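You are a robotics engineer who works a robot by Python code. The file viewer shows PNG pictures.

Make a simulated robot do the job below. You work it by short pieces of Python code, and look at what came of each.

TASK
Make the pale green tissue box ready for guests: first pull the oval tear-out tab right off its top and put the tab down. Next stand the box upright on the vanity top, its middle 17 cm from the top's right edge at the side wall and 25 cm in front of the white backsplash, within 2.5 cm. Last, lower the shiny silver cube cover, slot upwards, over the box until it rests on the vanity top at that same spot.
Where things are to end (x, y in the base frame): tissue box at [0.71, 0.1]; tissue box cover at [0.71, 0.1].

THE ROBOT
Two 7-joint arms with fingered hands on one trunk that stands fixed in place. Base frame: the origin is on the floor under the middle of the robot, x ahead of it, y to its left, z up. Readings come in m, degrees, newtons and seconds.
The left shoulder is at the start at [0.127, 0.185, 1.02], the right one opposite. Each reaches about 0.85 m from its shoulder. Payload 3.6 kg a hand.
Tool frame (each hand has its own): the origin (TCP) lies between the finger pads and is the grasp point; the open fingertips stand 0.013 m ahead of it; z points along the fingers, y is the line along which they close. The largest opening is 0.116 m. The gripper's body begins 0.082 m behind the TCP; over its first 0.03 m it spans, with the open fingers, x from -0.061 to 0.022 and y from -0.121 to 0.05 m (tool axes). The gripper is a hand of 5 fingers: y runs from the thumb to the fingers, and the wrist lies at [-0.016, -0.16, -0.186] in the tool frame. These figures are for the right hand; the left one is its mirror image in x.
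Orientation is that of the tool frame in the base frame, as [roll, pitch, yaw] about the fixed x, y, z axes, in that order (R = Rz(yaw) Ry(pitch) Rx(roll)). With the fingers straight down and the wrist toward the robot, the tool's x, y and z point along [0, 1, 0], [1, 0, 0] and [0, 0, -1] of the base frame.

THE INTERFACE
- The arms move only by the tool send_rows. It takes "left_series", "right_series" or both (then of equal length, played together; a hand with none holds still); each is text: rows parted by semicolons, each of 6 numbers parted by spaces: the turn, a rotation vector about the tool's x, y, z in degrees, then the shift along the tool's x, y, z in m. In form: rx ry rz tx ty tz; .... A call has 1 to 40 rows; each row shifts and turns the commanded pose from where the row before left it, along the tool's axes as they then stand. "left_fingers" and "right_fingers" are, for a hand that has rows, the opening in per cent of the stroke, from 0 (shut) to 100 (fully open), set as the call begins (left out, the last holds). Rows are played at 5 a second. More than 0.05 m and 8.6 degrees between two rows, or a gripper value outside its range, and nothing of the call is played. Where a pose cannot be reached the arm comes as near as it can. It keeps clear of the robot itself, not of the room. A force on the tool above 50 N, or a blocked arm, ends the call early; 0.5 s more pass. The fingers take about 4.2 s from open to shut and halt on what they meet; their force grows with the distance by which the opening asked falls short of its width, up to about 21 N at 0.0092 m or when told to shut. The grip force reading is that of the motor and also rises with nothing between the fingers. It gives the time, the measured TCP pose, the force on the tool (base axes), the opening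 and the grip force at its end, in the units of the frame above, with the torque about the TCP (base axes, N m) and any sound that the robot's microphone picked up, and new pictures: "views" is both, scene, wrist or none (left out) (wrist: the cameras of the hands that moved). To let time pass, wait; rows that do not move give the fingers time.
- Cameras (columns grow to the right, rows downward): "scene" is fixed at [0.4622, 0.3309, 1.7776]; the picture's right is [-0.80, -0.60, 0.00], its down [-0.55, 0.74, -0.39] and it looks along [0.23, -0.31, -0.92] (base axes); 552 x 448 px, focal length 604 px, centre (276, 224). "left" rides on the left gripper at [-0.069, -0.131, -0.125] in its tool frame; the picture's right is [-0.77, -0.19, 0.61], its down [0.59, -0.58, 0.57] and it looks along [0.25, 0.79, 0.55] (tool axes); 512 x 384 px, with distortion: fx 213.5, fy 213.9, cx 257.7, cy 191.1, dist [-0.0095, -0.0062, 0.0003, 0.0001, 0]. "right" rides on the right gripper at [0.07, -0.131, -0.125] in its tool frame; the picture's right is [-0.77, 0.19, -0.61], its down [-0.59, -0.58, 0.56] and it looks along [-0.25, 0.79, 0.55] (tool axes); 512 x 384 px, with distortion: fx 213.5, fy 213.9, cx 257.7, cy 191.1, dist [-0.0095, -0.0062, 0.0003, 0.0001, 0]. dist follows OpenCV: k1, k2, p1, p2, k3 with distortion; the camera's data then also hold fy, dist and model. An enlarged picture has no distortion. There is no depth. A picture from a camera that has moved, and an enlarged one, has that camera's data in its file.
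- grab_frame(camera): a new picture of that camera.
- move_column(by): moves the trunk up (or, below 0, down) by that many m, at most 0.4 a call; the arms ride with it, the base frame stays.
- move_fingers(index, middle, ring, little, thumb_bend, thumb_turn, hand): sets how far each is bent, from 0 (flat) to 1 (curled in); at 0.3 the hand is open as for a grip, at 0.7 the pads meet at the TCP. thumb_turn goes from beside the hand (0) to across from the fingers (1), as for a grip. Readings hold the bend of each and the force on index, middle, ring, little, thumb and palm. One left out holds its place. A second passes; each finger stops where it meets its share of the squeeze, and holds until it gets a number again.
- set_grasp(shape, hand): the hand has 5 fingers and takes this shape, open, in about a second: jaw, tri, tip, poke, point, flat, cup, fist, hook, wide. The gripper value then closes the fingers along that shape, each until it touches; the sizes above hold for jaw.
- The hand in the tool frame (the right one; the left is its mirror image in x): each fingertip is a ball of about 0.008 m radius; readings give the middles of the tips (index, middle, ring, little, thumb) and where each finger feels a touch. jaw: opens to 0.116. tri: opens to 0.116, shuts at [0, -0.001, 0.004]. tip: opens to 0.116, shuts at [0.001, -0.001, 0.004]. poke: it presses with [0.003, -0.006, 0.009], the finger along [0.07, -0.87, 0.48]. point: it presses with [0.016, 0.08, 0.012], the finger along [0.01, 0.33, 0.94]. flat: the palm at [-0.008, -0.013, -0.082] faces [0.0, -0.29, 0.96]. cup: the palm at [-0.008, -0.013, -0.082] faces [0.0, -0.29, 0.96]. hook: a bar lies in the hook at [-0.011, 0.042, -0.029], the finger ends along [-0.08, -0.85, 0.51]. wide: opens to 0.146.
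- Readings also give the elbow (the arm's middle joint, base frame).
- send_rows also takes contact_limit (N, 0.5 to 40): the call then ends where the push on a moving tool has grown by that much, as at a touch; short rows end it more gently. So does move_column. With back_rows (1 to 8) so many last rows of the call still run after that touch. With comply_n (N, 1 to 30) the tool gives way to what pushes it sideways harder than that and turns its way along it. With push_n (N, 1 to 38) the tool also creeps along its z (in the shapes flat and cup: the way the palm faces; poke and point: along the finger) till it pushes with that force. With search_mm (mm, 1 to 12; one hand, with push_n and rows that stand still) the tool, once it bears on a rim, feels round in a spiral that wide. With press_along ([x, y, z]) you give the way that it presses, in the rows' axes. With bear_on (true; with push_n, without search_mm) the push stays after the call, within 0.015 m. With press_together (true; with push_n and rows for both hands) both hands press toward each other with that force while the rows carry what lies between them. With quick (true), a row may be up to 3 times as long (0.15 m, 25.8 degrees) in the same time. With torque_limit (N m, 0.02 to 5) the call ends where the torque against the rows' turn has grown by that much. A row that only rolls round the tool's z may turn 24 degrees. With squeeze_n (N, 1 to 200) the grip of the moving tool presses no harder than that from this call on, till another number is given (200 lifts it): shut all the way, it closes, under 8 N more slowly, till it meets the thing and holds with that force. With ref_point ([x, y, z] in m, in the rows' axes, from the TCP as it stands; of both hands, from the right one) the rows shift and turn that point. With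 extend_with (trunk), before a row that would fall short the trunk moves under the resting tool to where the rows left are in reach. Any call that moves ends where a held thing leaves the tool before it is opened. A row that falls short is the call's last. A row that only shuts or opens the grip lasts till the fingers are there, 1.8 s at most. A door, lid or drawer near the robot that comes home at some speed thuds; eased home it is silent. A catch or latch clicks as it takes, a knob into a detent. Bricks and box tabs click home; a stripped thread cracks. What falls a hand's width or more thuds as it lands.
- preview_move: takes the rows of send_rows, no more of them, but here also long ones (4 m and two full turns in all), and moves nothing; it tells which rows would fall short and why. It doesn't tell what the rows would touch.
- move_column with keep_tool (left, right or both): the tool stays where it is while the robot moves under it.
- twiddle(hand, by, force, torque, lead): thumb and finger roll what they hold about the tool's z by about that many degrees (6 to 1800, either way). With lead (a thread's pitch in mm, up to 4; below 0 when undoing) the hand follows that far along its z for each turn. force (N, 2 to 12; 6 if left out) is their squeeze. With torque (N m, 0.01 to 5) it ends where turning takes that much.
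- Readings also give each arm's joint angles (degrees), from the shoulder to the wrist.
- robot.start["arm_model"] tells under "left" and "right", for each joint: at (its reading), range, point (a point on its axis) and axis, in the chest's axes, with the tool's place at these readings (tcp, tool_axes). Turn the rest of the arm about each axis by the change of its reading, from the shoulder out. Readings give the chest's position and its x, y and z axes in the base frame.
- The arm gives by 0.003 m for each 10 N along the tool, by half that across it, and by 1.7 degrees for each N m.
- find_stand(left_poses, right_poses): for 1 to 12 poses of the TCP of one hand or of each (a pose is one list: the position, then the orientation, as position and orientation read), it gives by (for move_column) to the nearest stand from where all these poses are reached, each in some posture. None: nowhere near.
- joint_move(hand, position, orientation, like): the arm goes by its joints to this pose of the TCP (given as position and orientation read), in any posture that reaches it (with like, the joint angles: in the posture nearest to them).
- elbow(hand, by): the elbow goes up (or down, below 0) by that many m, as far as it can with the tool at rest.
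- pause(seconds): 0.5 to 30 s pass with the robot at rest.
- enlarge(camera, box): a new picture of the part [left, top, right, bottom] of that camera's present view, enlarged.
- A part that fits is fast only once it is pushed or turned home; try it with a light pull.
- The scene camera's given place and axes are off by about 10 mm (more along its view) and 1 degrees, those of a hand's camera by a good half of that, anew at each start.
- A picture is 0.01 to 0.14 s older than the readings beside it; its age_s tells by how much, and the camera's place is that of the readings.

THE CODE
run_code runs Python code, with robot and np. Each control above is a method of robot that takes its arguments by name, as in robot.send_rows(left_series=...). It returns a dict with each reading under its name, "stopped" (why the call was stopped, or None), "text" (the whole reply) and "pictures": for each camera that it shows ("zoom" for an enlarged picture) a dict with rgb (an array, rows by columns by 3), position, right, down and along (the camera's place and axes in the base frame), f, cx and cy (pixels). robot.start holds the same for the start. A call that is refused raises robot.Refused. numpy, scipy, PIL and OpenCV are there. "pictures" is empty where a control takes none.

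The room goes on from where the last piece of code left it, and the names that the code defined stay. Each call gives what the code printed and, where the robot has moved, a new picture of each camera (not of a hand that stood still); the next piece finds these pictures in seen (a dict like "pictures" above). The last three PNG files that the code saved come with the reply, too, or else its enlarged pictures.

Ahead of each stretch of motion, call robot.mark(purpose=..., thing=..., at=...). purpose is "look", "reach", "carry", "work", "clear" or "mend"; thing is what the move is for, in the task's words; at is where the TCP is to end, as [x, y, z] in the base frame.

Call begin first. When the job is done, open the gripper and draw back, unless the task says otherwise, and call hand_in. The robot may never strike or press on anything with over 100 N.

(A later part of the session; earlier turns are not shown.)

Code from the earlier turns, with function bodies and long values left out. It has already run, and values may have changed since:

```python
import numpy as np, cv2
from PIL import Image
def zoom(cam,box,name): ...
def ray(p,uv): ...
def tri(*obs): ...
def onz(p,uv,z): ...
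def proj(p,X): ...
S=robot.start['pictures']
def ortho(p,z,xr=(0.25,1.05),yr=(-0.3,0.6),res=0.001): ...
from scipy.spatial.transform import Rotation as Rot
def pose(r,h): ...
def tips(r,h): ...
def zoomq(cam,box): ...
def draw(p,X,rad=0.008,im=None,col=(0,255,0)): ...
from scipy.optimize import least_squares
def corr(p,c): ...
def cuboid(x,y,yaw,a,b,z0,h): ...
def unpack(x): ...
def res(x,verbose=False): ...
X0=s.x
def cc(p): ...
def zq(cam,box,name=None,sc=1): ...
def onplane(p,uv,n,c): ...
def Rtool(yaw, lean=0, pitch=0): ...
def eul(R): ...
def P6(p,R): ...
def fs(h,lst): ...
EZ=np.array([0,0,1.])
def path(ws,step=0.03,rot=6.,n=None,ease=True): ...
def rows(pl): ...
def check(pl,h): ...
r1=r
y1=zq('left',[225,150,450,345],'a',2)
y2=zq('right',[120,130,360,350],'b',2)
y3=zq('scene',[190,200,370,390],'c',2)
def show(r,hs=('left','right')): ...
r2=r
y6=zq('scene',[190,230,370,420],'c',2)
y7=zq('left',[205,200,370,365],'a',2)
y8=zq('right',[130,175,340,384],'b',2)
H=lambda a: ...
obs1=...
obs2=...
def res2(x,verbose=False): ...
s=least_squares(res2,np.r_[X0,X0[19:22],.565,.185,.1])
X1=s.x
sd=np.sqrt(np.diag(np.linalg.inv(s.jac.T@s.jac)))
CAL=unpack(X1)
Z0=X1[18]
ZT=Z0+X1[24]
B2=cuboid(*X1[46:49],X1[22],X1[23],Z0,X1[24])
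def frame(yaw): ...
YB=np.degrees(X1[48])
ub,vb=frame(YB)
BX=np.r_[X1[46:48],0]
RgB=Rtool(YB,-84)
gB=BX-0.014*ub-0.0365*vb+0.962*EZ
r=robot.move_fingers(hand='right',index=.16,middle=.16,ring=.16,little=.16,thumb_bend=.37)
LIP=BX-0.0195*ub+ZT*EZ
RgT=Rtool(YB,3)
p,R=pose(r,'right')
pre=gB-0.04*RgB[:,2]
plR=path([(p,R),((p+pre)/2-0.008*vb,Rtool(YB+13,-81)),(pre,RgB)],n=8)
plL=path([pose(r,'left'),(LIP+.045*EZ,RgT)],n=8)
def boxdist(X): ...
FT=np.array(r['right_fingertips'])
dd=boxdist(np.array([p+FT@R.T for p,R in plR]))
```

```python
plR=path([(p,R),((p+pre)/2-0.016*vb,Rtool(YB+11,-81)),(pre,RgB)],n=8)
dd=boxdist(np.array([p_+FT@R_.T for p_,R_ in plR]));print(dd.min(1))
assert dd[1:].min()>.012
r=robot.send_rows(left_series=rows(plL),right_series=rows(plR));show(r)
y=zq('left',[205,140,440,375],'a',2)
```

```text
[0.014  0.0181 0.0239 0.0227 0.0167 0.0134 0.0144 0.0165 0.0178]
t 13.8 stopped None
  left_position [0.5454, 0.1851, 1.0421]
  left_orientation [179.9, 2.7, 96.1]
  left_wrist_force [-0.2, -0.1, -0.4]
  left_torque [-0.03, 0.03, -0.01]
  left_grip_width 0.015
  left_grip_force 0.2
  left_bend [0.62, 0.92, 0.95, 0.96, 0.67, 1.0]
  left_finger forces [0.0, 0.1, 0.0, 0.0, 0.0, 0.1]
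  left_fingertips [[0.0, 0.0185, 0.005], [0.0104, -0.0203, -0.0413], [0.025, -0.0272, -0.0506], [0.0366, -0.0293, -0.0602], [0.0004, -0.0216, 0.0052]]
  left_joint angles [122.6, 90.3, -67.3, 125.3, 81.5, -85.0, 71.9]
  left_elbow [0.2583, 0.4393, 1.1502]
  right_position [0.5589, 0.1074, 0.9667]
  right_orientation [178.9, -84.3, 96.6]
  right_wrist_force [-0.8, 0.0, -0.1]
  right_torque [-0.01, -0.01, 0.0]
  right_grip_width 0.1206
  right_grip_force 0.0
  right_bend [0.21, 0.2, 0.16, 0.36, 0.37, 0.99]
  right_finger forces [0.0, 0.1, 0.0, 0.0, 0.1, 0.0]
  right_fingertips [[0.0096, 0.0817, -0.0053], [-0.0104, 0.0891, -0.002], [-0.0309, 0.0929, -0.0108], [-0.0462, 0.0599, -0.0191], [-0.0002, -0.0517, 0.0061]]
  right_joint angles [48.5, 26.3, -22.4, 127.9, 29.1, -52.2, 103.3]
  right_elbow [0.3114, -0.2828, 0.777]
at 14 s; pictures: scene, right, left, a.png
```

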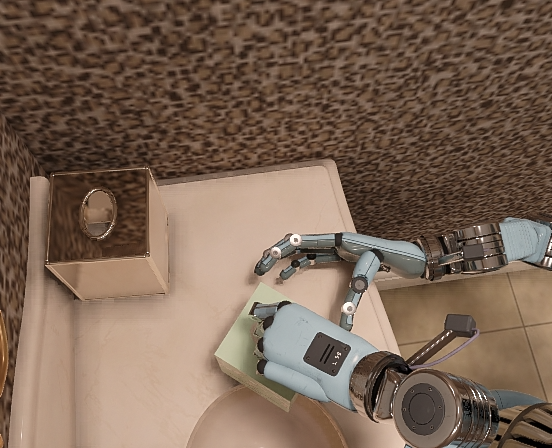

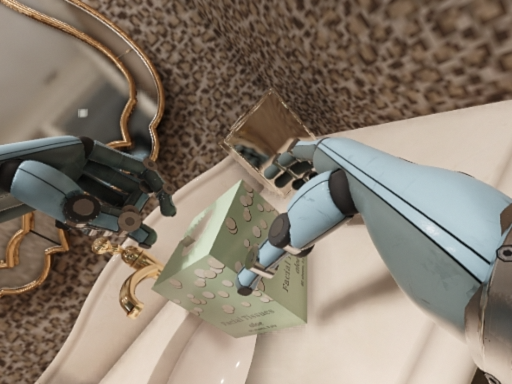

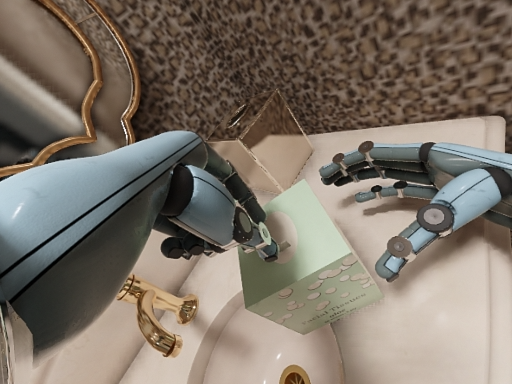

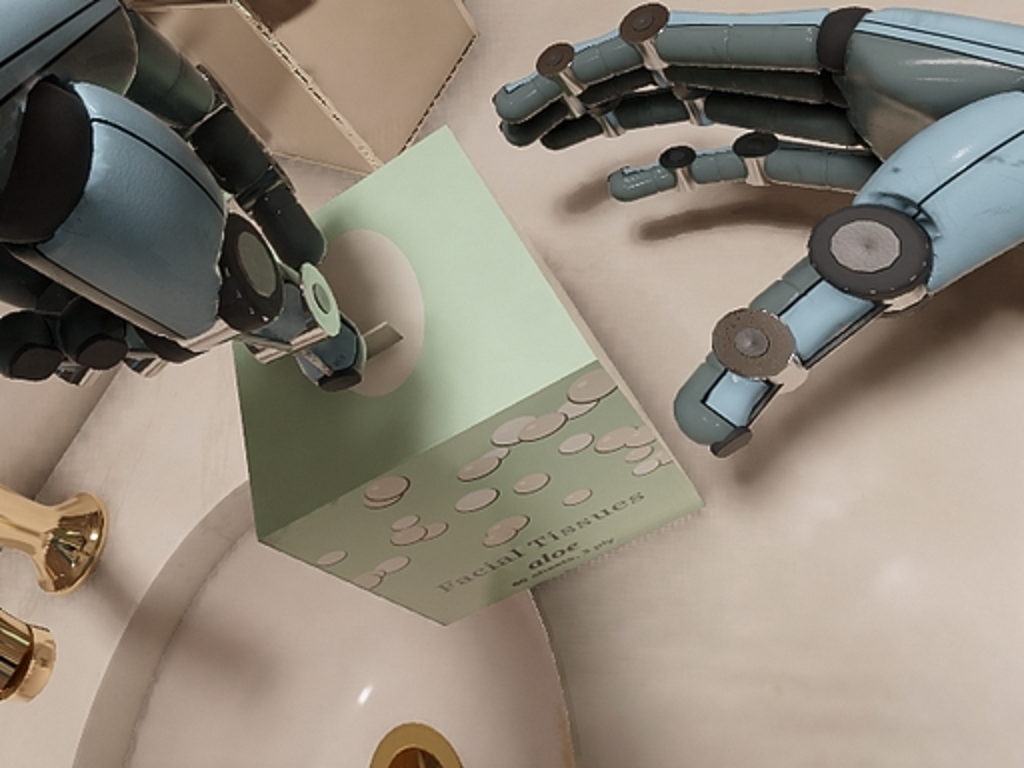

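```python
r3=r
def planeview(p,o,a,b,ar,br,res=0.0003,grid=0.02):
    As=np.arange(ar[0],ar[1],res);Bs=np.arange(br[0],br[1],res)
    Aa,Bb=np.meshgrid(As,Bs);D=o+Aa[...,None]*a+Bb[...,None]*b-p['position']
    w=D@p['along'];u=(p['cx']+p['f']*(D@p['right'])/w).astype('f4');v=(p['cy']+p['f']*(D@p['down'])/w).astype('f4')
    im=cv2.remap(p['rgb'],u-.25,v-.25,cv2.INTER_CUBIC)
    for x in np.arange(np.ceil(ar[0]/grid)*grid,ar[1],grid):
        c=int((x-ar[0])/res);cv2.line(im,(c,0),(c,im.shape[0]),(0,0,255),1);cv2.putText(im,'%.0f'%(x*1000),(c+2,12),0,0.4,(255,255,0))
    for x in np.arange(np.ceil(br[0]/grid)*grid,br[1],grid):
        c=int((x-br[0])/res);cv2.line(im,(0,c),(im.shape[1],c),(0,0,255),1);cv2.putText(im,'%.0f'%(x*1000),(2,c-2),0,0.4,(255,255,0))
    return im
p,R=pose(r,'right')
ya=zq('left',[300,120,512,310]);yb=zq('scene',[230,215,420,345])
Image.fromarray(planeview(cc(ya),p,R[:,1],R[:,2],(-.11,.13),(-.11,.05))).save('a.png')
Image.fromarray(planeview(cc(yb),p,R[:,1],R[:,2],(-.11,.13),(-.11,.05))).save('b.png')
p1,R1=pose(r1,'right')
Image.fromarray(planeview(cc(y1),p1,R1[:,1],R1[:,2],(-.11,.13),(-.11,.05))).save('c.png')
for k,v in B2.items(): print(k,(2*proj(cc(y),v)).round())
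```

```text
Ab [558. 278.]
A [445. 120.]
Bb [707. 500.]
B [599. 354.]
Cb [446. 623.]
C [259. 539.]
Db [371. 387.]
D [222. 270.]
at 14 s; pictures: a.png, b.png, c.png
```

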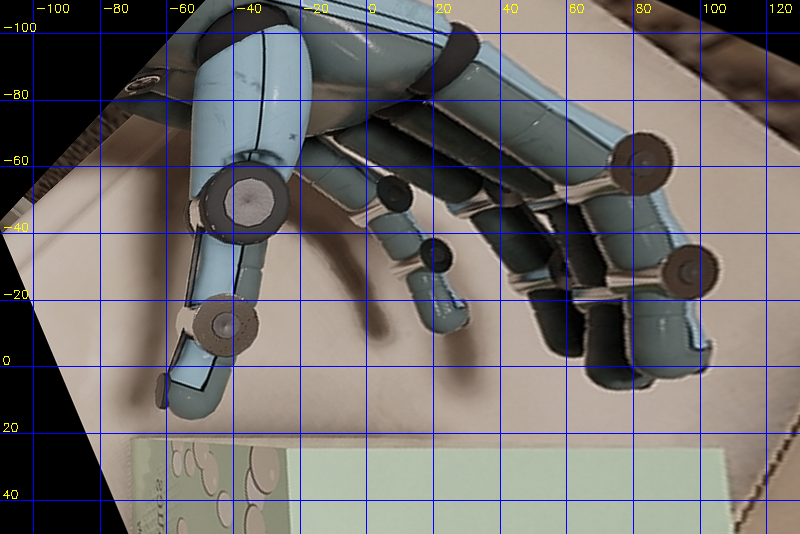

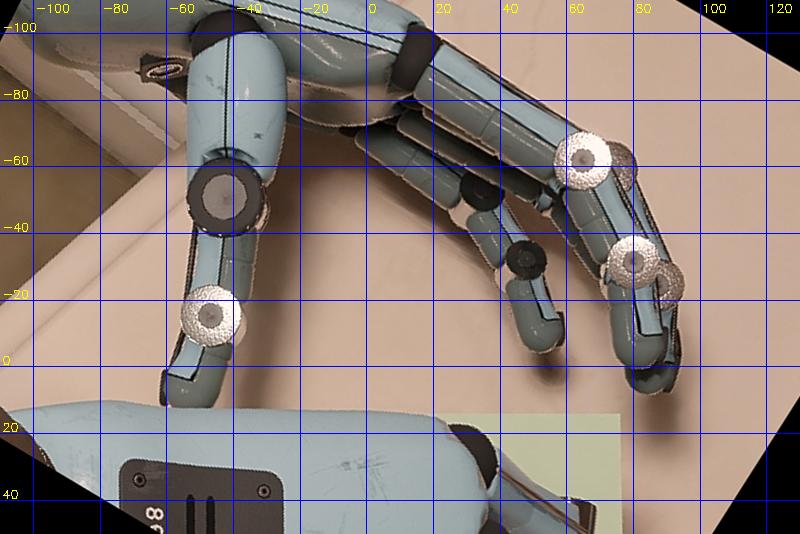

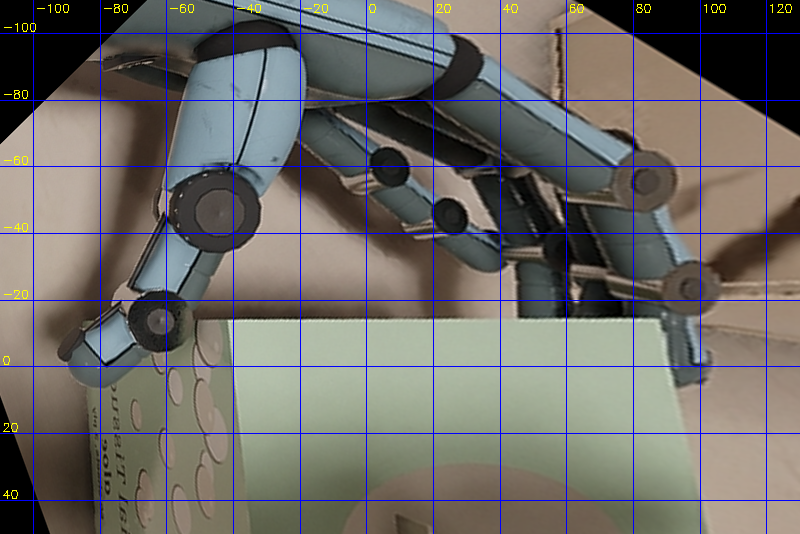

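```python
RgB=Rtool(YB-8,-85);gB=BX-0.0195*ub-0.024*vb+0.960*EZ
p,R=pose(r,'right')
plR=path([(p,R),(gB-0.032*vb-.001*ub+.002*EZ,Rtool(YB-7,-85)),(gB,RgB)],n=10)
pv=robot.preview_move(right_series=rows(plR));print(pv['text'])
assert 'every row is in reach' in pv['text']
robot.mark(purpose='mend',thing='tissue box',at=[float(v) for v in gB])
r=robot.send_rows(right_series=rows(plR));show(r,['right']);print(gB)
p,R=pose(r,'right')
ya=zq('left',[235,130,470,345],'a',2);yb=zq('scene',[200,230,400,415],'b',2)
print(((tips(r,'right')-BX)@np.stack([ub,vb,EZ],1)))
for k,v in B2.items(): print(k,(2*proj(cc(yb),v)).round())
```

```text
every row is in reach
right fingertips at the last pose, as now bent (base frame): [[0.63, 0.154, 0.97], [0.637, 0.156, 0.95], [0.641, 0.144, 0.93], [0.607, 0.136, 0.915], [0.496, 0.168, 0.958]]
t 16.3 stopped None
  right_position [0.5461, 0.1597, 0.9601]
  right_orientation [-178.5, -84.7, 86.7]
  right_wrist_force [0.5, 0.0, -0.3]
  right_torque [0.0, 0.03, 0.0]
  right_grip_width 0.132
  right_grip_force 0.4
  right_bend [0.16, 0.16, 0.16, 0.22, 0.37, 1.0]
  right_finger forces [0.5, 0.1, 0.0, 0.0, 0.1, 0.0]
  right_fingertips [[0.0117, 0.0913, -0.01], [-0.0104, 0.0974, -0.0025], [-0.0309, 0.0929, -0.0108], [-0.0504, 0.0729, -0.0278], [-0.0022, -0.0539, 0.0061]]
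  right_touch [[0.0116, 0.0814, -0.0187], None, None, None, None]
  right_joint angles [48.9, 12.8, -30.9, 128.1, 5.3, -61.3, 110.4]
  right_elbow [0.3067, -0.207, 0.7558]
[0.5487 0.1602 0.96  ]
[[ 0.0672 -0.0451  0.9725]
 [ 0.0739 -0.0405  0.9497]
 [ 0.0681 -0.05    0.9301]
 [ 0.0458 -0.0659  0.9123]
 [-0.0748 -0.0114  0.9575]]
Ab [369. 372.]
A [362. 251.]
Bb [681. 556.]
B [720. 458.]
Cb [495. 883.]
C [507. 830.]
Db [174. 682.]
D [138. 602.]
at 16 s; pictures: scene, right, left, a.png, b.png
```

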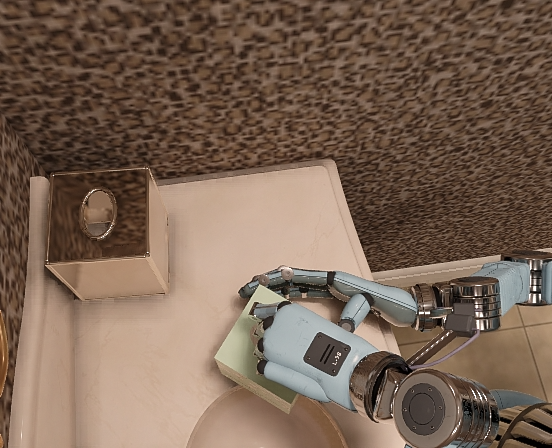

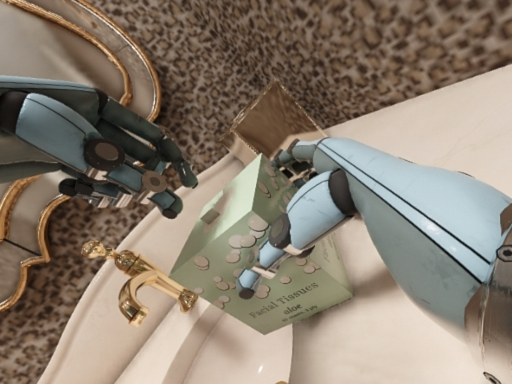

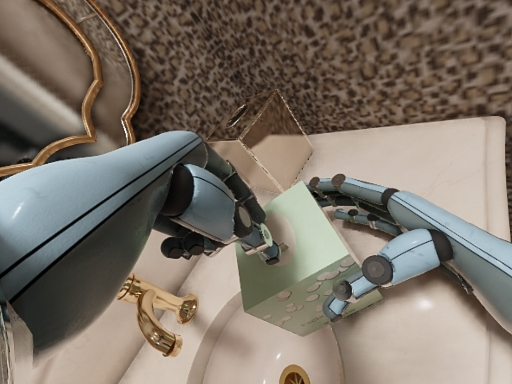

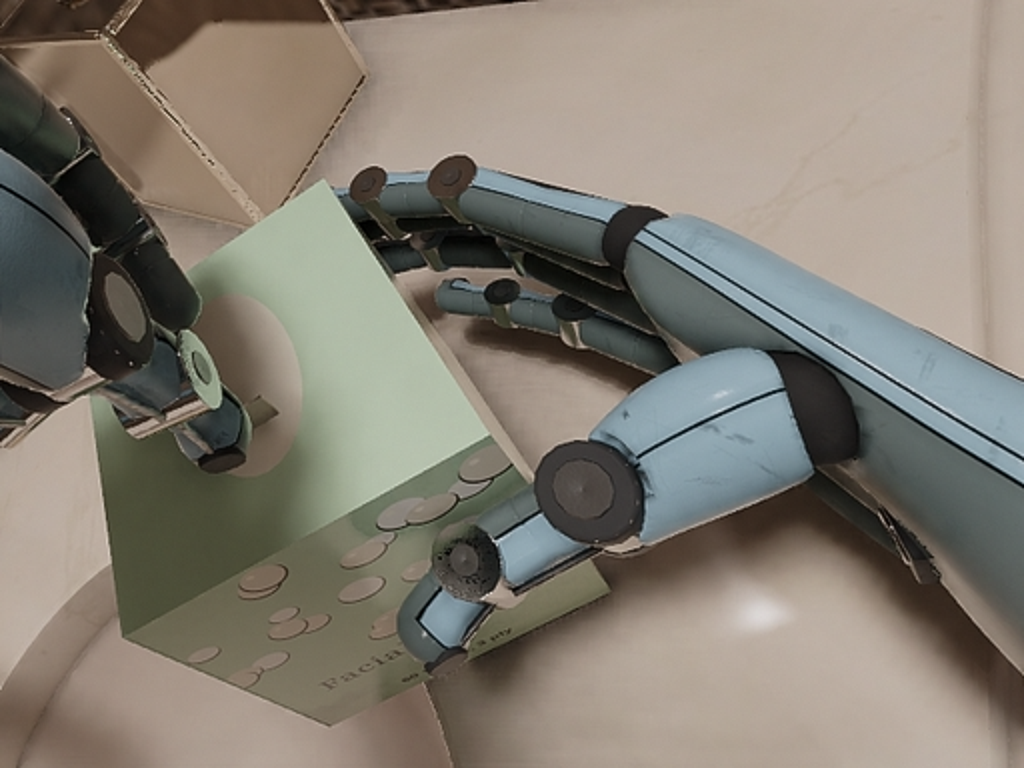

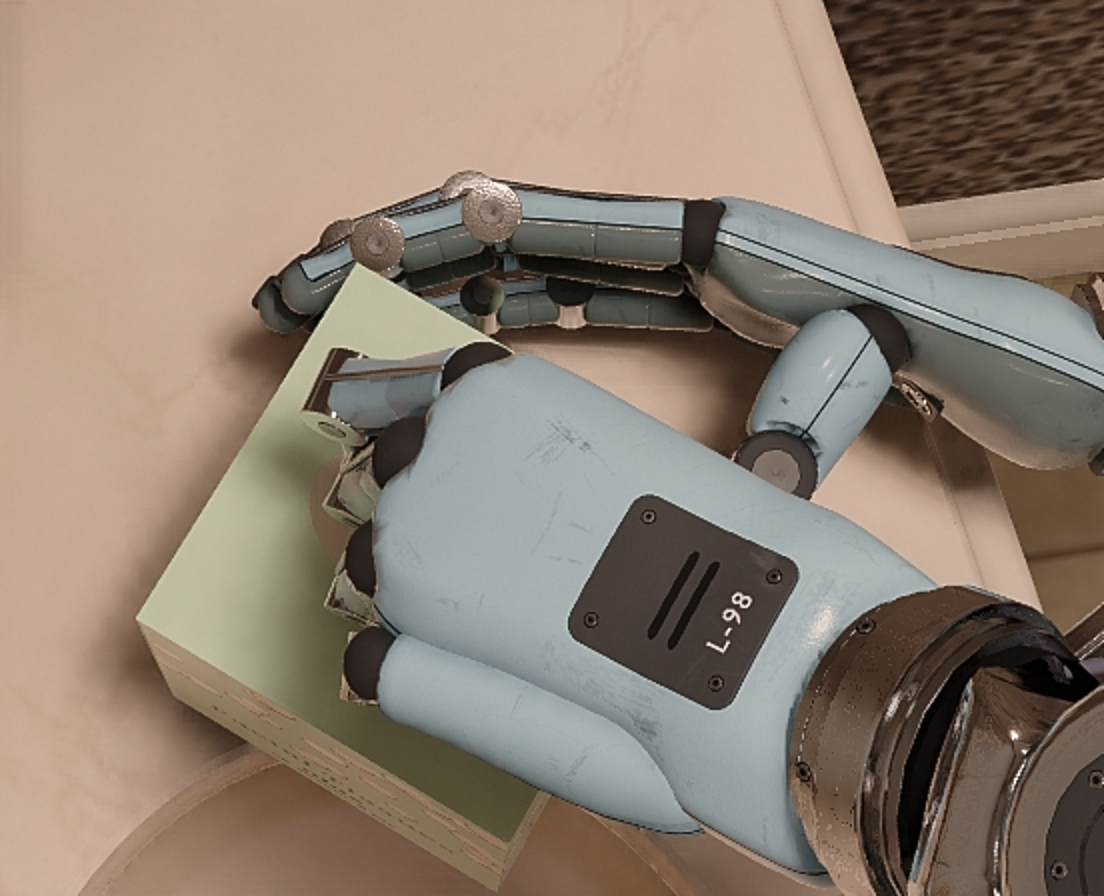

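```python
p,R=pose(r,'right')
R_=Rot.from_euler('z',2,degrees=True).as_matrix()@R
r=robot.send_rows(right_series=rows(path([(p,R),(p+.0055*ub+.002*vb,R_)],n=3)));show(r,['right'])
r=robot.move_fingers(hand='right',index=.32,middle=.34,ring=.32,thumb_bend=.45);show(r,['right'])
```

```text
t 17.5 stopped None
  right_position [0.553, 0.1627, 0.9597]
  right_orientation [179.8, -85.1, 90.3]
  right_wrist_force [-0.1, -0.6, 0.9]
  right_torque [0.03, 0.0, -0.01]
  right_grip_width 0.1272
  right_grip_force 0.9
  right_bend [0.16, 0.16, 0.16, 0.22, 0.37, 0.99]
  right_finger forces [0.4, 0.1, 0.1, 0.1, 0.6, 0.0]
  right_fingertips [[0.0117, 0.0913, -0.01], [-0.0104, 0.0974, -0.0025], [-0.0309, 0.0929, -0.0108], [-0.0504, 0.0729, -0.0278], [-0.0005, -0.0495, 0.0075]]
  right_touch [[0.0109, 0.0797, -0.0196], None, None, None, [0.002, -0.0352, -0.0116]]
  right_joint angles [49.6, 14.0, -30.2, 126.1, 8.6, -58.2, 109.5]
  right_elbow [0.3105, -0.2141, 0.7554]
t 18.6 stopped None
  right_position [0.5531, 0.1627, 0.9596]
  right_orientation [179.8, -85.1, 90.3]
  right_wrist_force [0.1, 0.5, 0.2]
  right_mean force [0.12, -0.1, 0.15]
  right_torque [0.03, -0.05, -0.04]
  right_grip_width 0.1224
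  right_grip_force 8.6
  right_bend [0.2, 0.24, 0.22, 0.22, 0.37, 0.99]
  right_finger forces [2.2, 0.9, 6.2, 0.0, 9.3, 0.1]
  right_fingertips [[0.0097, 0.0845, -0.0052], [-0.0102, 0.081, 0.0057], [-0.028, 0.0823, -0.0043], [-0.0504, 0.0729, -0.0278], [-0.0007, -0.0509, 0.0076]]
  right_touch [[0.0107, 0.0765, -0.0169], [-0.0096, 0.0761, -0.0138], [-0.0281, 0.076, -0.0131], None, [0.0019, -0.0364, -0.0149]]
  right_joint angles [49.5, 14.0, -30.3, 126.1, 8.5, -58.2, 109.5]
  right_elbow [0.3105, -0.2141, 0.7554]
at 19 s; pictures: scene, right
```

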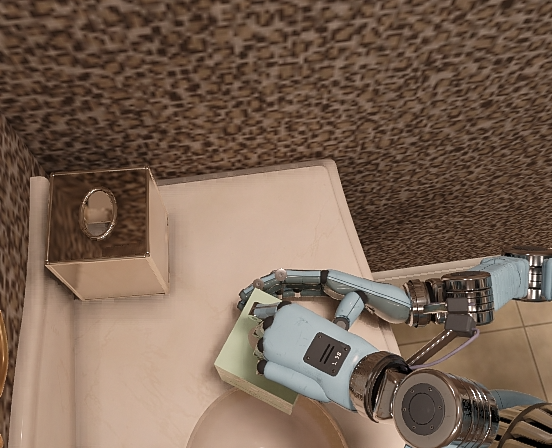

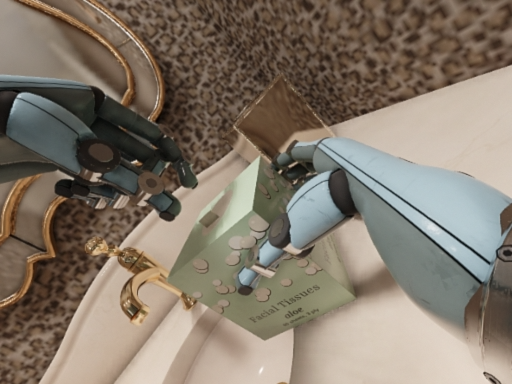

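```python
r4=r
w1=zq('left',[225,175,385,345],'a',2);w2=zq('right',[140,145,300,295],'b',2);w3=zq('right',[150,160,250,240]);
Image.fromarray(draw(cc(w3),tips(r,'left')[[0,4]])).resize((1024,768),Image.BICUBIC).save('c.png')
show(r,['left'])
```

```text
t 18.6 stopped None
  left_position [0.5455, 0.185, 1.0422]
  left_orientation [179.9, 2.7, 96.1]
  left_wrist_force [0.0, -0.6, 0.2]
  left_mean force [0.14, 0.01, -0.06]
  left_torque [0.02, -0.01, 0.0]
  left_grip_width 0.0222
  left_grip_force 0.1
  left_bend [0.62, 0.92, 0.95, 0.96, 0.62, 1.0]
  left_finger forces [0.1, 0.0, 0.0, 0.0, 0.0, 0.0]
  left_fingertips [[0.0, 0.0185, 0.005], [0.0104, -0.0203, -0.0413], [0.025, -0.0272, -0.0506], [0.0366, -0.0293, -0.0602], [-0.0013, -0.0229, 0.0057]]
  left_joint angles [122.6, 90.3, -67.3, 125.3, 81.4, -85.0, 71.9]
  left_elbow [0.2583, 0.4393, 1.1502]
at 19 s; pictures: a.png, b.png, c.png
```

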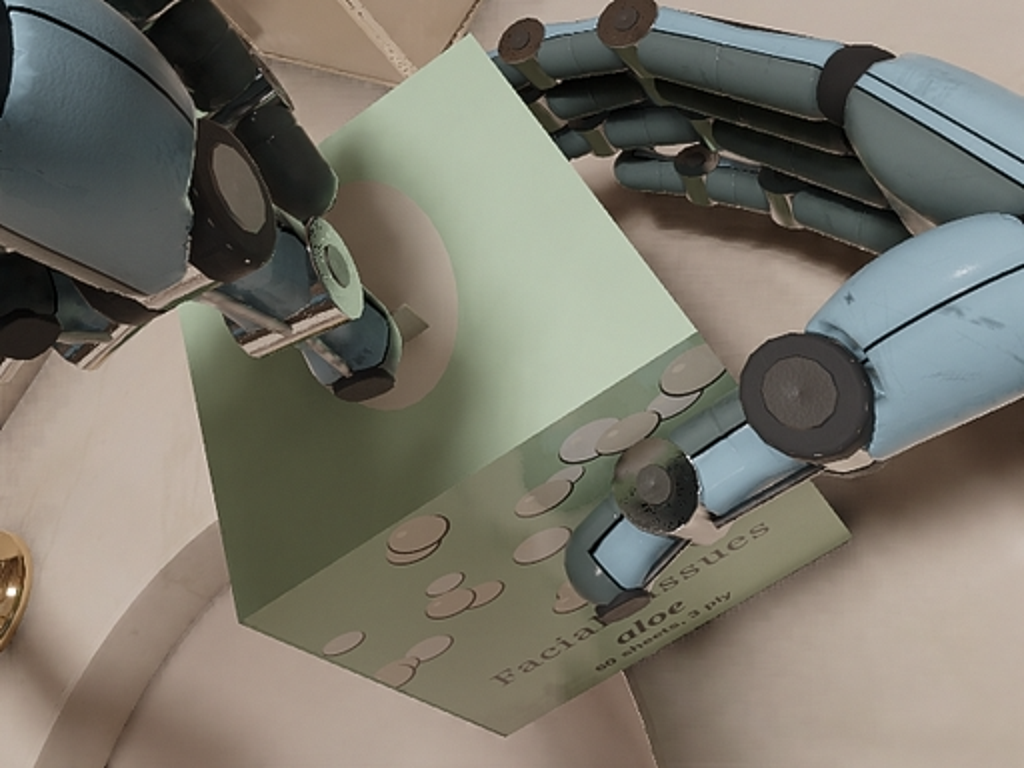

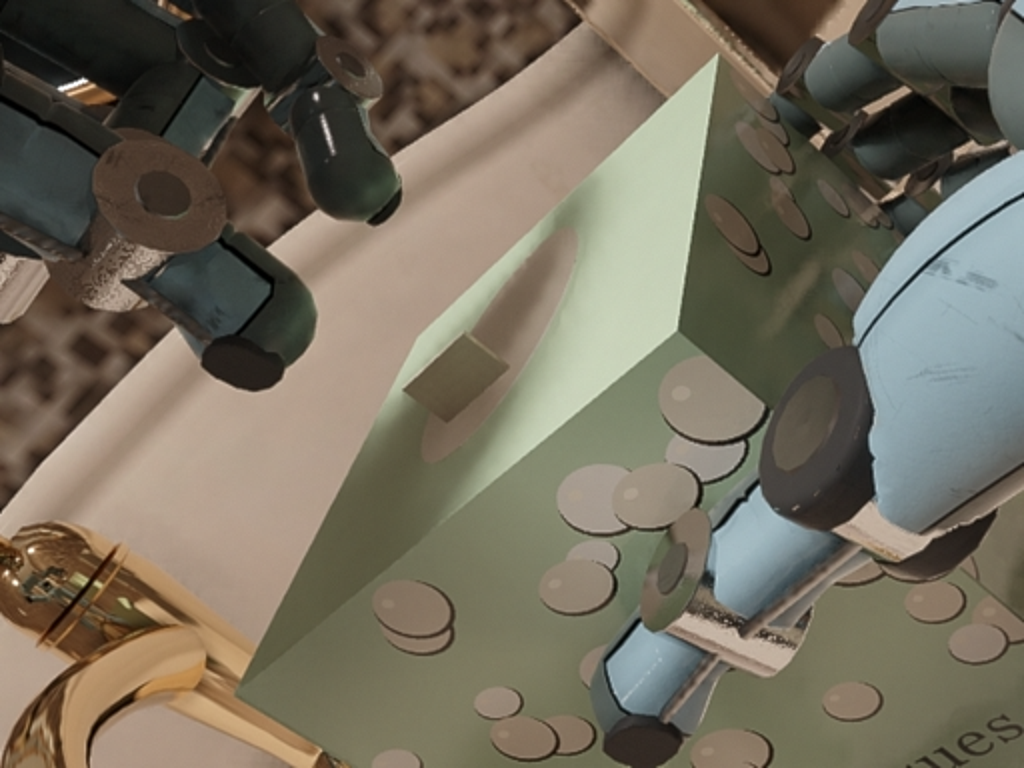

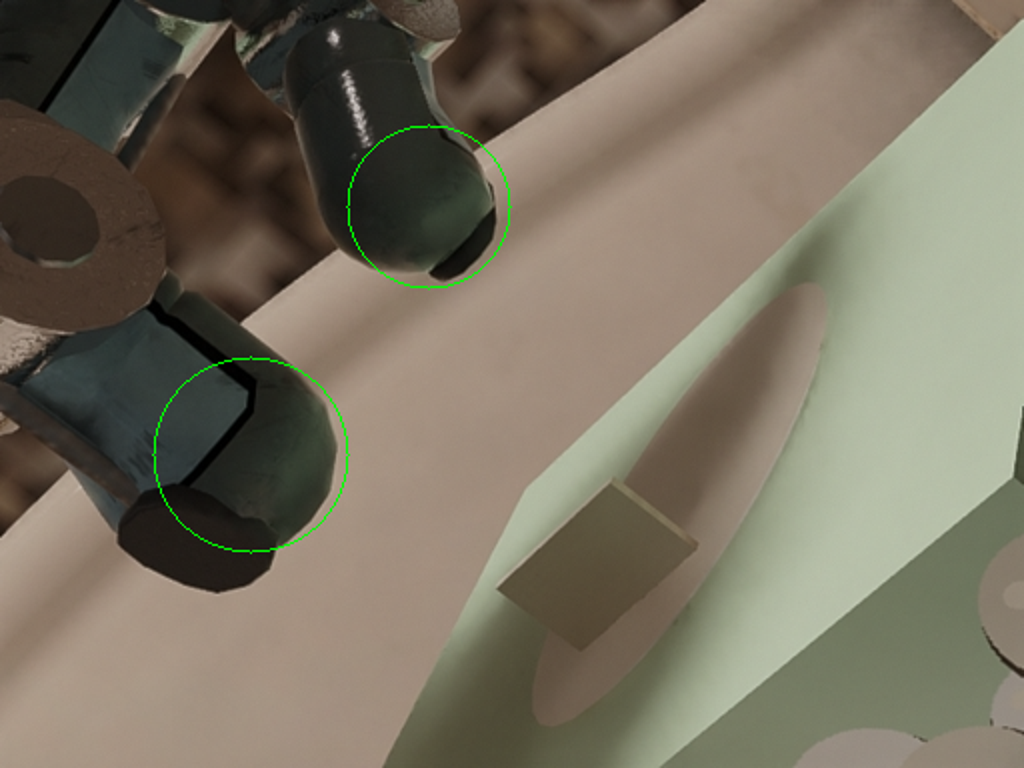

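```python
def T(*obs): return tri(*[(cc(p),H(uv)) for p,uv in obs])
Q={}
for k,ob in {'A':[(w1,(469,33)),(w2,(716,55))],'B':[(w1,(698,330)),(w2,(677,331))],'C':[(w1,(240,622)),(w2,(235,692))],'lt':[(w1,(406,304)),(w3,(613,484))],'lb':[(w1,(430,326)),(w3,(695,548))]}.items():
    Q[k],e=T(*ob);print(k,Q[k],e)
cen=(Q['A']+Q['C'])/2;d=Q['A']-Q['B'];e=Q['C']-Q['B'];print(cen,np.degrees(np.arctan2(d[1],d[0])),np.degrees(np.arctan2(e[1],e[0]))-90)
ub_,vb_=frame(np.degrees(np.arctan2(d[1],d[0])))
for uv in [(497,589),(580,651)]: print(onplane(cc(w3),H(uv),ub_,ub_@Q['lb']))
print(tips(r,'left')[[0,4]])
```

```text
A [0.6234 0.1475 0.9995] [0.0001 0.0001]
B [0.5179 0.128  0.999 ] [0.0002 0.0002]
C [0.4994 0.2356 0.999 ] [0.0001 0.0001]
lt [0.5437 0.1795 1.0097] [0.0003 0.0003]
lb [0.5431 0.1791 1.    ] [0.0001 0.0001]
[0.5614 0.1916 0.9993] 10.496906562848066 9.793873675387644
[0.5399 0.1966 1.0099]
[0.5399 0.1966 0.9998]
[[0.5639 0.1867 1.0372]
 [0.5229 0.181  1.0365]]
at 19 s; pictures: none, as the robot has not moved
```

```python
YB=10.2;ub,vb=frame(YB);BX=np.r_[cen[:2],0]
LIP=np.array([.5425,.1880,.9985]);RgT=Rtool(YB,0)
robot.mark(purpose='reach',thing='oval tear-out tab',at=[float(v) for v in LIP+.012*EZ])
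r=robot.send_rows(left_series=rows(path([pose(r,'left'),(LIP+.026*EZ,RgT)],n=4)),left_fingers=11);show(r,['left'])
assert np.linalg.norm(np.array(r['left_position'])[:2]-LIP[:2])<.003
r=robot.send_rows(left_series=rows(path([pose(r,'left'),(LIP+.009*EZ,RgT)],n=10,ease=False)),contact_limit=2);show(r)
w3=zq('right',[160,170,260,250],'b',2);w1=zq('left',[225,185,345,295],'a',2)
```

```text
t 19.9 stopped None
  left_position [0.5418, 0.1881, 1.0234]
  left_orientation [179.9, -0.1, 100.3]
  left_wrist_force [-0.7, 1.1, -0.2]
  left_torque [-0.01, 0.03, 0.03]
  left_grip_width 0.0138
  left_grip_force 0.1
  left_bend [0.64, 0.92, 0.95, 0.96, 0.66, 1.0]
  left_finger forces [0.0, 0.1, 0.1, 0.1, 0.1, 0.1]
  left_fingertips [[-0.001, 0.0161, 0.0045], [0.0097, -0.0216, -0.041], [0.0251, -0.0272, -0.0521], [0.0371, -0.0289, -0.0622], [-0.0019, -0.0161, 0.0036]]
  left_joint angles [122.2, 88.0, -68.8, 128.1, 78.0, -89.9, 77.7]
  left_elbow [0.2655, 0.4346, 1.1479]
t 22.5 stopped stopped in row 10 (left hand): the force on the tool changed by as much as was asked; the commanded pose now lies on the row's line, as far along as the tool got
  left_position [0.5426, 0.1873, 1.0115]
  left_orientation [-179.4, 0.1, 100.2]
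  left_wrist_force [0.1, 0.1, 0.1]
  left_torque [0.0, -0.03, 0.03]
  left_grip_width 0.0134
  left_grip_force 0.0
  left_bend [0.65, 0.93, 0.95, 0.96, 0.65, 1.0]
  left_finger forces [0.3, 0.0, 0.0, 0.0, 0.1, 0.0]
  left_fingertips [[0.0, 0.0147, 0.0056], [0.0094, -0.02, -0.0417], [0.0251, -0.0271, -0.051], [0.0365, -0.0286, -0.0605], [-0.0016, -0.0157, 0.0034]]
  left_touch [[-0.0034, 0.0128, 0.0134], None, None, None, None]
  left_joint angles [120.5, 88.3, -69.1, 129.1, 76.9, -88.7, 78.6]
  left_elbow [0.2697, 0.4363, 1.145]
  right_position [0.5531, 0.1626, 0.9597]
  right_orientation [178.6, -85.1, 91.3]
  right_wrist_force [0.6, 0.7, -0.2]
  right_torque [0.02, -0.01, -0.03]
  right_grip_width 0.1218
  right_grip_force 11.5
  right_bend [0.2, 0.24, 0.22, 0.22, 0.37, 0.99]
  right_finger forces [3.8, 1.8, 5.4, 0.1, 10.7, 0.0]
  right_fingertips [[0.0107, 0.0844, -0.0037], [-0.0103, 0.0791, 0.0049], [-0.0279, 0.0818, -0.0029], [-0.0504, 0.0729, -0.0278], [-0.0012, -0.0509, 0.0066]]
  right_touch [[0.0106, 0.0752, -0.0165], [-0.0106, 0.0741, -0.008], [-0.0279, 0.0751, -0.0135], None, [0.0021, -0.0355, -0.016]]
  right_joint angles [49.5, 13.9, -30.3, 126.1, 8.4, -58.1, 109.5]
  right_elbow [0.3105, -0.2146, 0.758]
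  stopped in row 10 (left hand) the force on the tool changed by as much as was asked; the commanded pose now lies on the row's line, as far along as the tool got
at 23 s; pictures: scene, left, b.png, a.png
```

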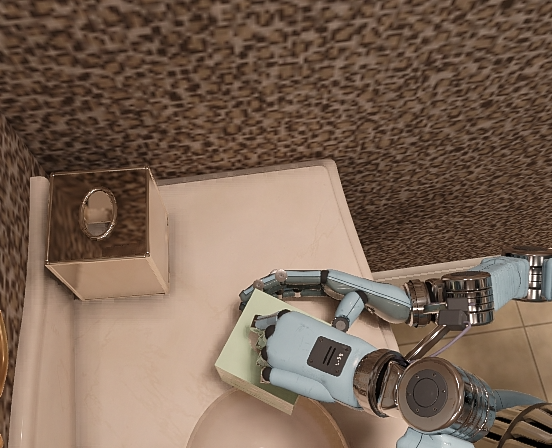

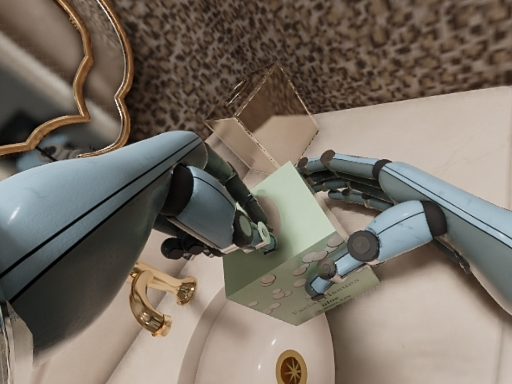

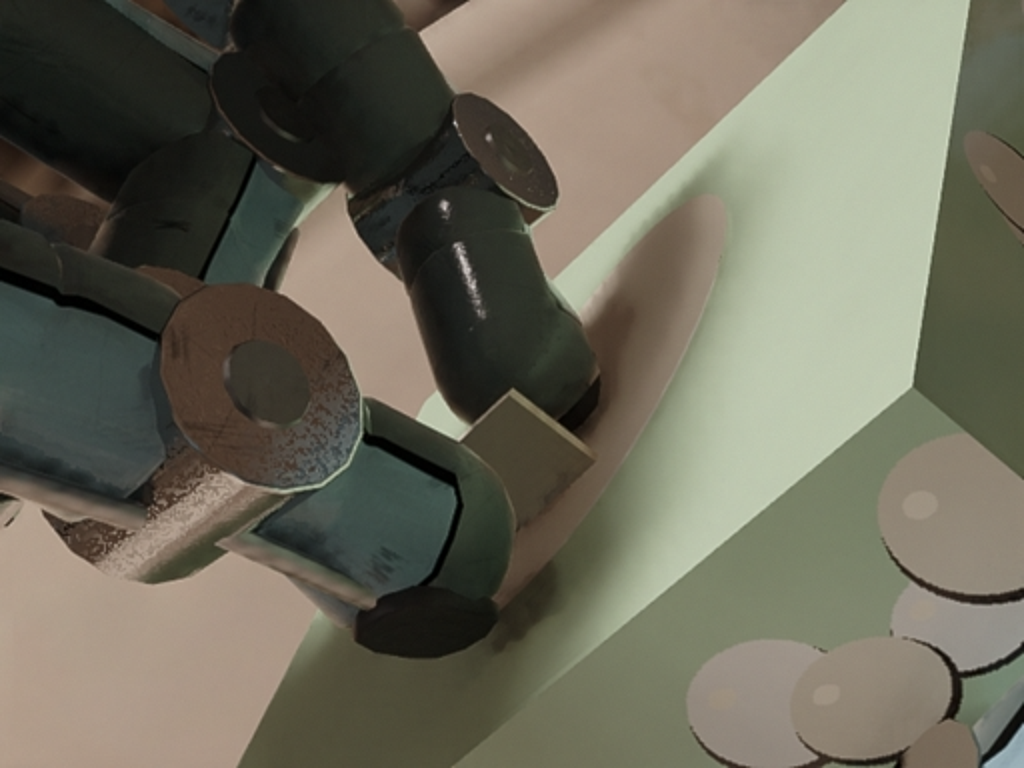

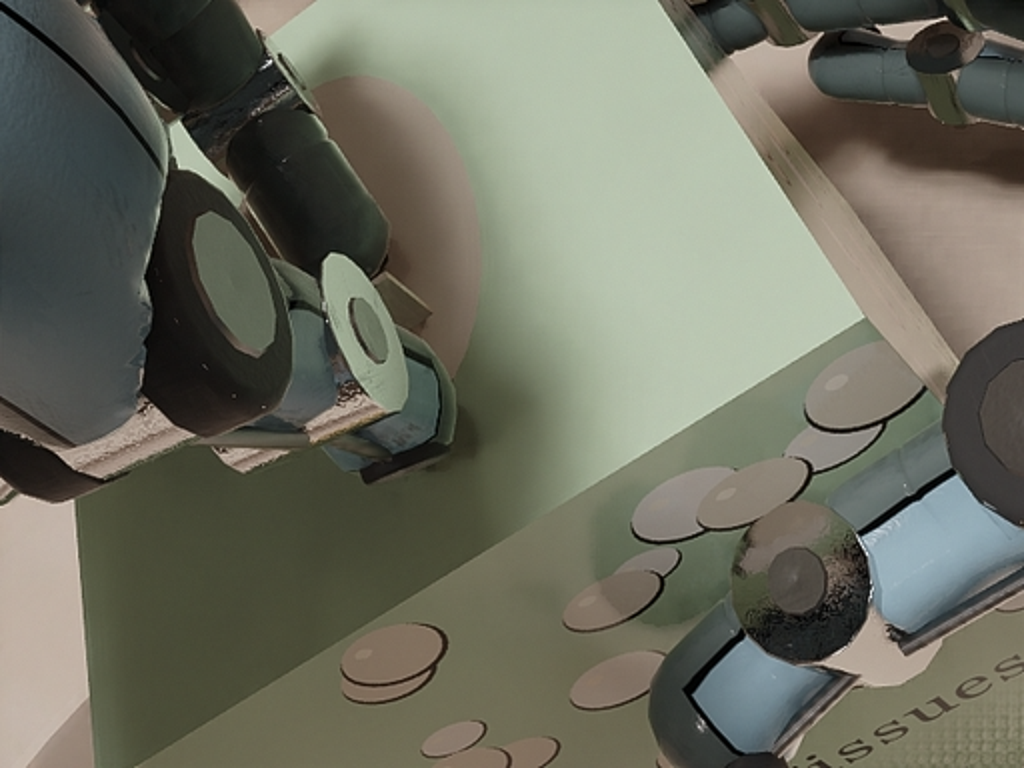

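```python
r=robot.send_rows(left_series='0 0 0 0 0 0; 0 0 0 0 0 0.0004; 0 0 0 0 0 0.0004; 0 0 0 0 0 0; 0 0 0 0 0 0; 0 0 0 0 0 0',left_fingers=0,squeeze_n=200);show(r,['left'])
w3=zq('right',[160,170,260,250],'b',2);w1=zq('left',[225,185,345,295],'a',2)
```

```text
t 24.9 stopped None
  left_position [0.5426, 0.1872, 1.0111]
  left_orientation [-179.4, 0.1, 100.2]
  left_wrist_force [1.7, 0.5, -0.2]
  left_mean force [1.26, 0.86, -0.31]
  left_torque [0.02, 0.0, 0.0]
  left_grip_width 0.0025
  left_grip_force 3.1
  left_bend [0.69, 0.93, 0.98, 0.99, 0.69, 1.0]
  left_finger forces [1.6, 0.0, 0.0, 0.0, 0.0, 0.1]
  left_fingertips [[-0.0031, 0.009, 0.0034], [0.0106, -0.0177, -0.0431], [0.0255, -0.0272, -0.0577], [0.0367, -0.0282, -0.066], [-0.0006, -0.0075, 0.0028]]
  left_touch [[-0.0038, 0.002, 0.0033], None, None, None, None]
  left_joint angles [120.5, 88.2, -69.1, 129.2, 76.8, -88.7, 78.7]
  left_elbow [0.2706, 0.4345, 1.1442]
at 25 s; pictures: scene, left, b.png, a.png
```

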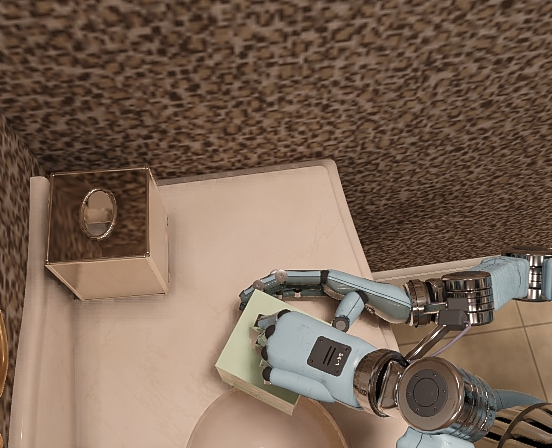

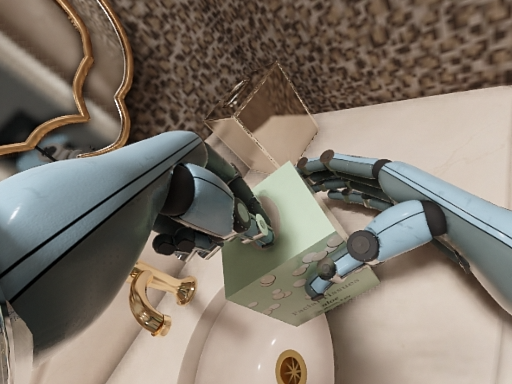

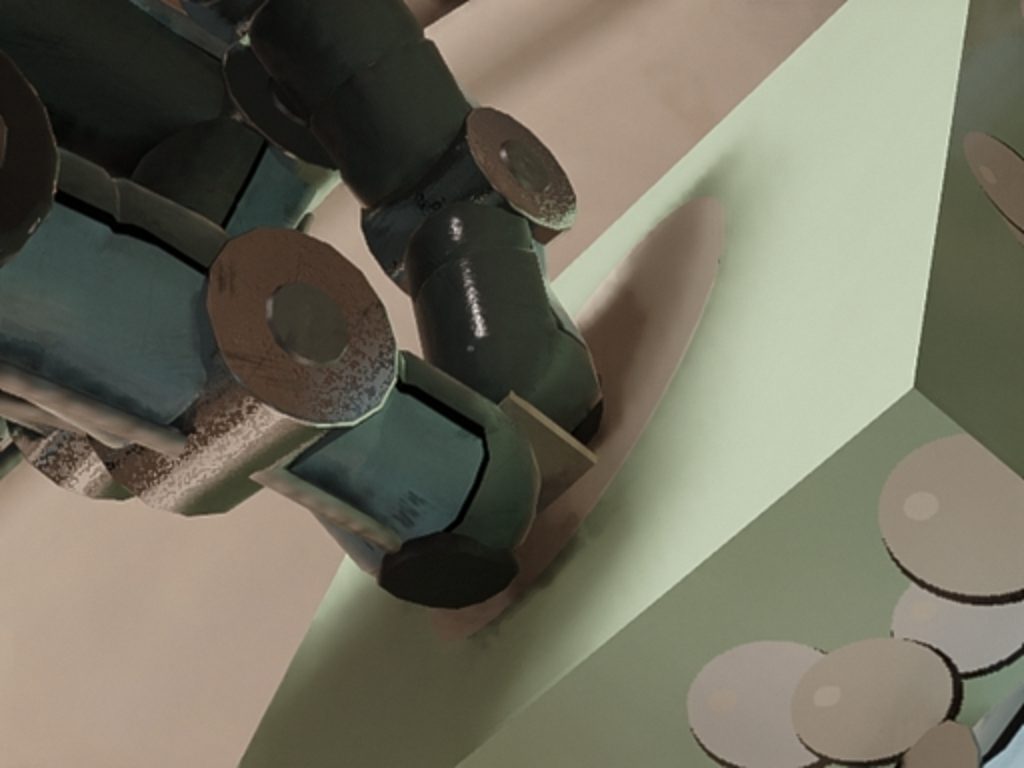

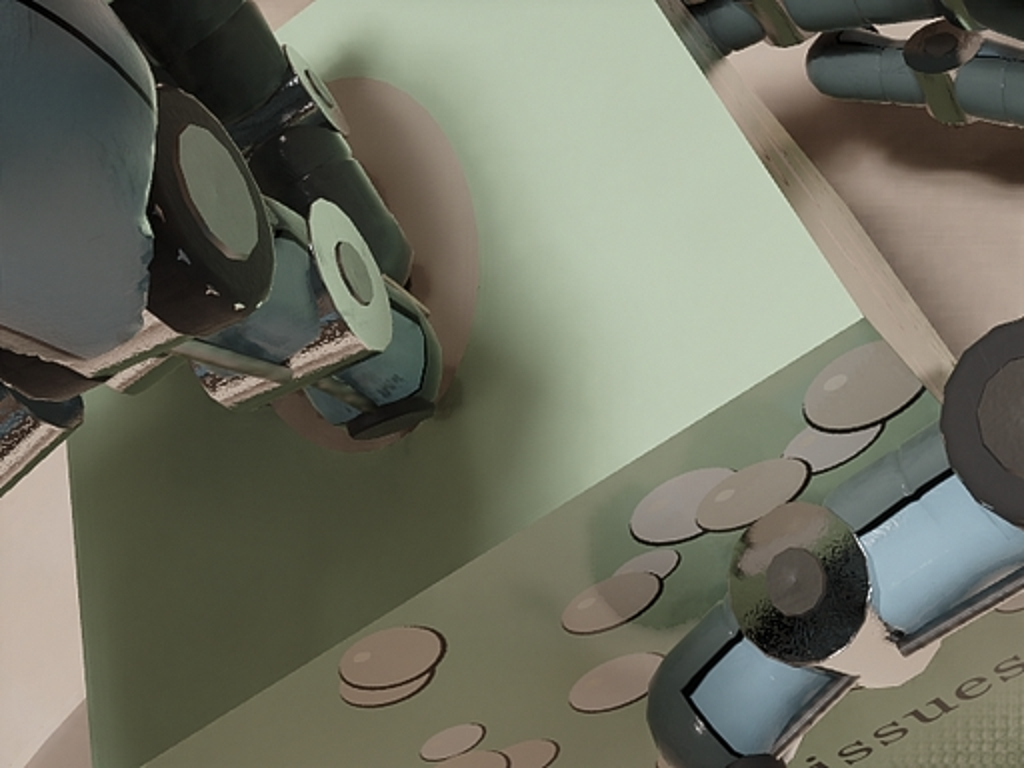

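```python
r=robot.send_rows(left_series='0 0 0 0 0.0008 0.002; 0 0 0 0 0 0; 0 0 0 0 0 0; 0 0 0 0 0 0; 0 0 0 0 0 0');show(r)
w3=zq('right',[160,170,260,250],'b',2)
```

```text
t 26.4 stopped None
  left_position [0.543, 0.1861, 1.0099]
  left_orientation [-179.5, 0.2, 100.2]
  left_wrist_force [2.0, 0.0, 2.1]
  left_mean force [2.44, 0.03, 2.74]
  left_torque [-0.07, -0.03, 0.01]
  left_grip_width 0.0
  left_grip_force 21.4
  left_bend [0.71, 0.94, 1.0, 1.0, 0.69, 1.0]
  left_finger forces [25.3, 0.0, 0.0, 0.0, 18.0, 0.0]
  left_fingertips [[-0.0022, 0.0056, 0.0042], [0.0102, -0.0184, -0.0457], [0.027, -0.0257, -0.0638], [0.0378, -0.0265, -0.0713], [-0.0018, -0.0056, 0.0016]]
  left_touch [[-0.0017, 0.0013, 0.0052], None, None, None, [-0.0016, -0.0004, 0.0017]]
  left_joint angles [120.2, 88.3, -69.1, 129.3, 76.5, -88.4, 78.8]
  left_elbow [0.2693, 0.4378, 1.144]
  right_position [0.5528, 0.1625, 0.9598]
  right_orientation [178.6, -85.2, 91.4]
  right_wrist_force [-1.6, -0.2, 0.1]
  right_mean force [-1.23, -0.36, -0.02]
  right_torque [0.02, -0.03, 0.02]
  right_grip_width 0.1218
  right_grip_force 11.2
  right_bend [0.2, 0.25, 0.22, 0.22, 0.37, 0.99]
  right_finger forces [3.5, 1.6, 5.4, 0.0, 11.8, 0.0]
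  right_fingertips [[0.0107, 0.0844, -0.0037], [-0.0098, 0.0785, 0.0067], [-0.0276, 0.0808, -0.0032], [-0.0504, 0.0729, -0.0278], [-0.0006, -0.0524, 0.0063]]
  right_touch [[0.0113, 0.075, -0.0158], [-0.0102, 0.074, -0.0084], [-0.0279, 0.0756, -0.0123], None, [0.0021, -0.0374, -0.0161]]
  right_joint angles [49.5, 14.0, -30.3, 126.1, 8.5, -58.0, 109.5]
  right_elbow [0.3105, -0.2146, 0.758]
at 26 s; pictures: scene, b.png
```

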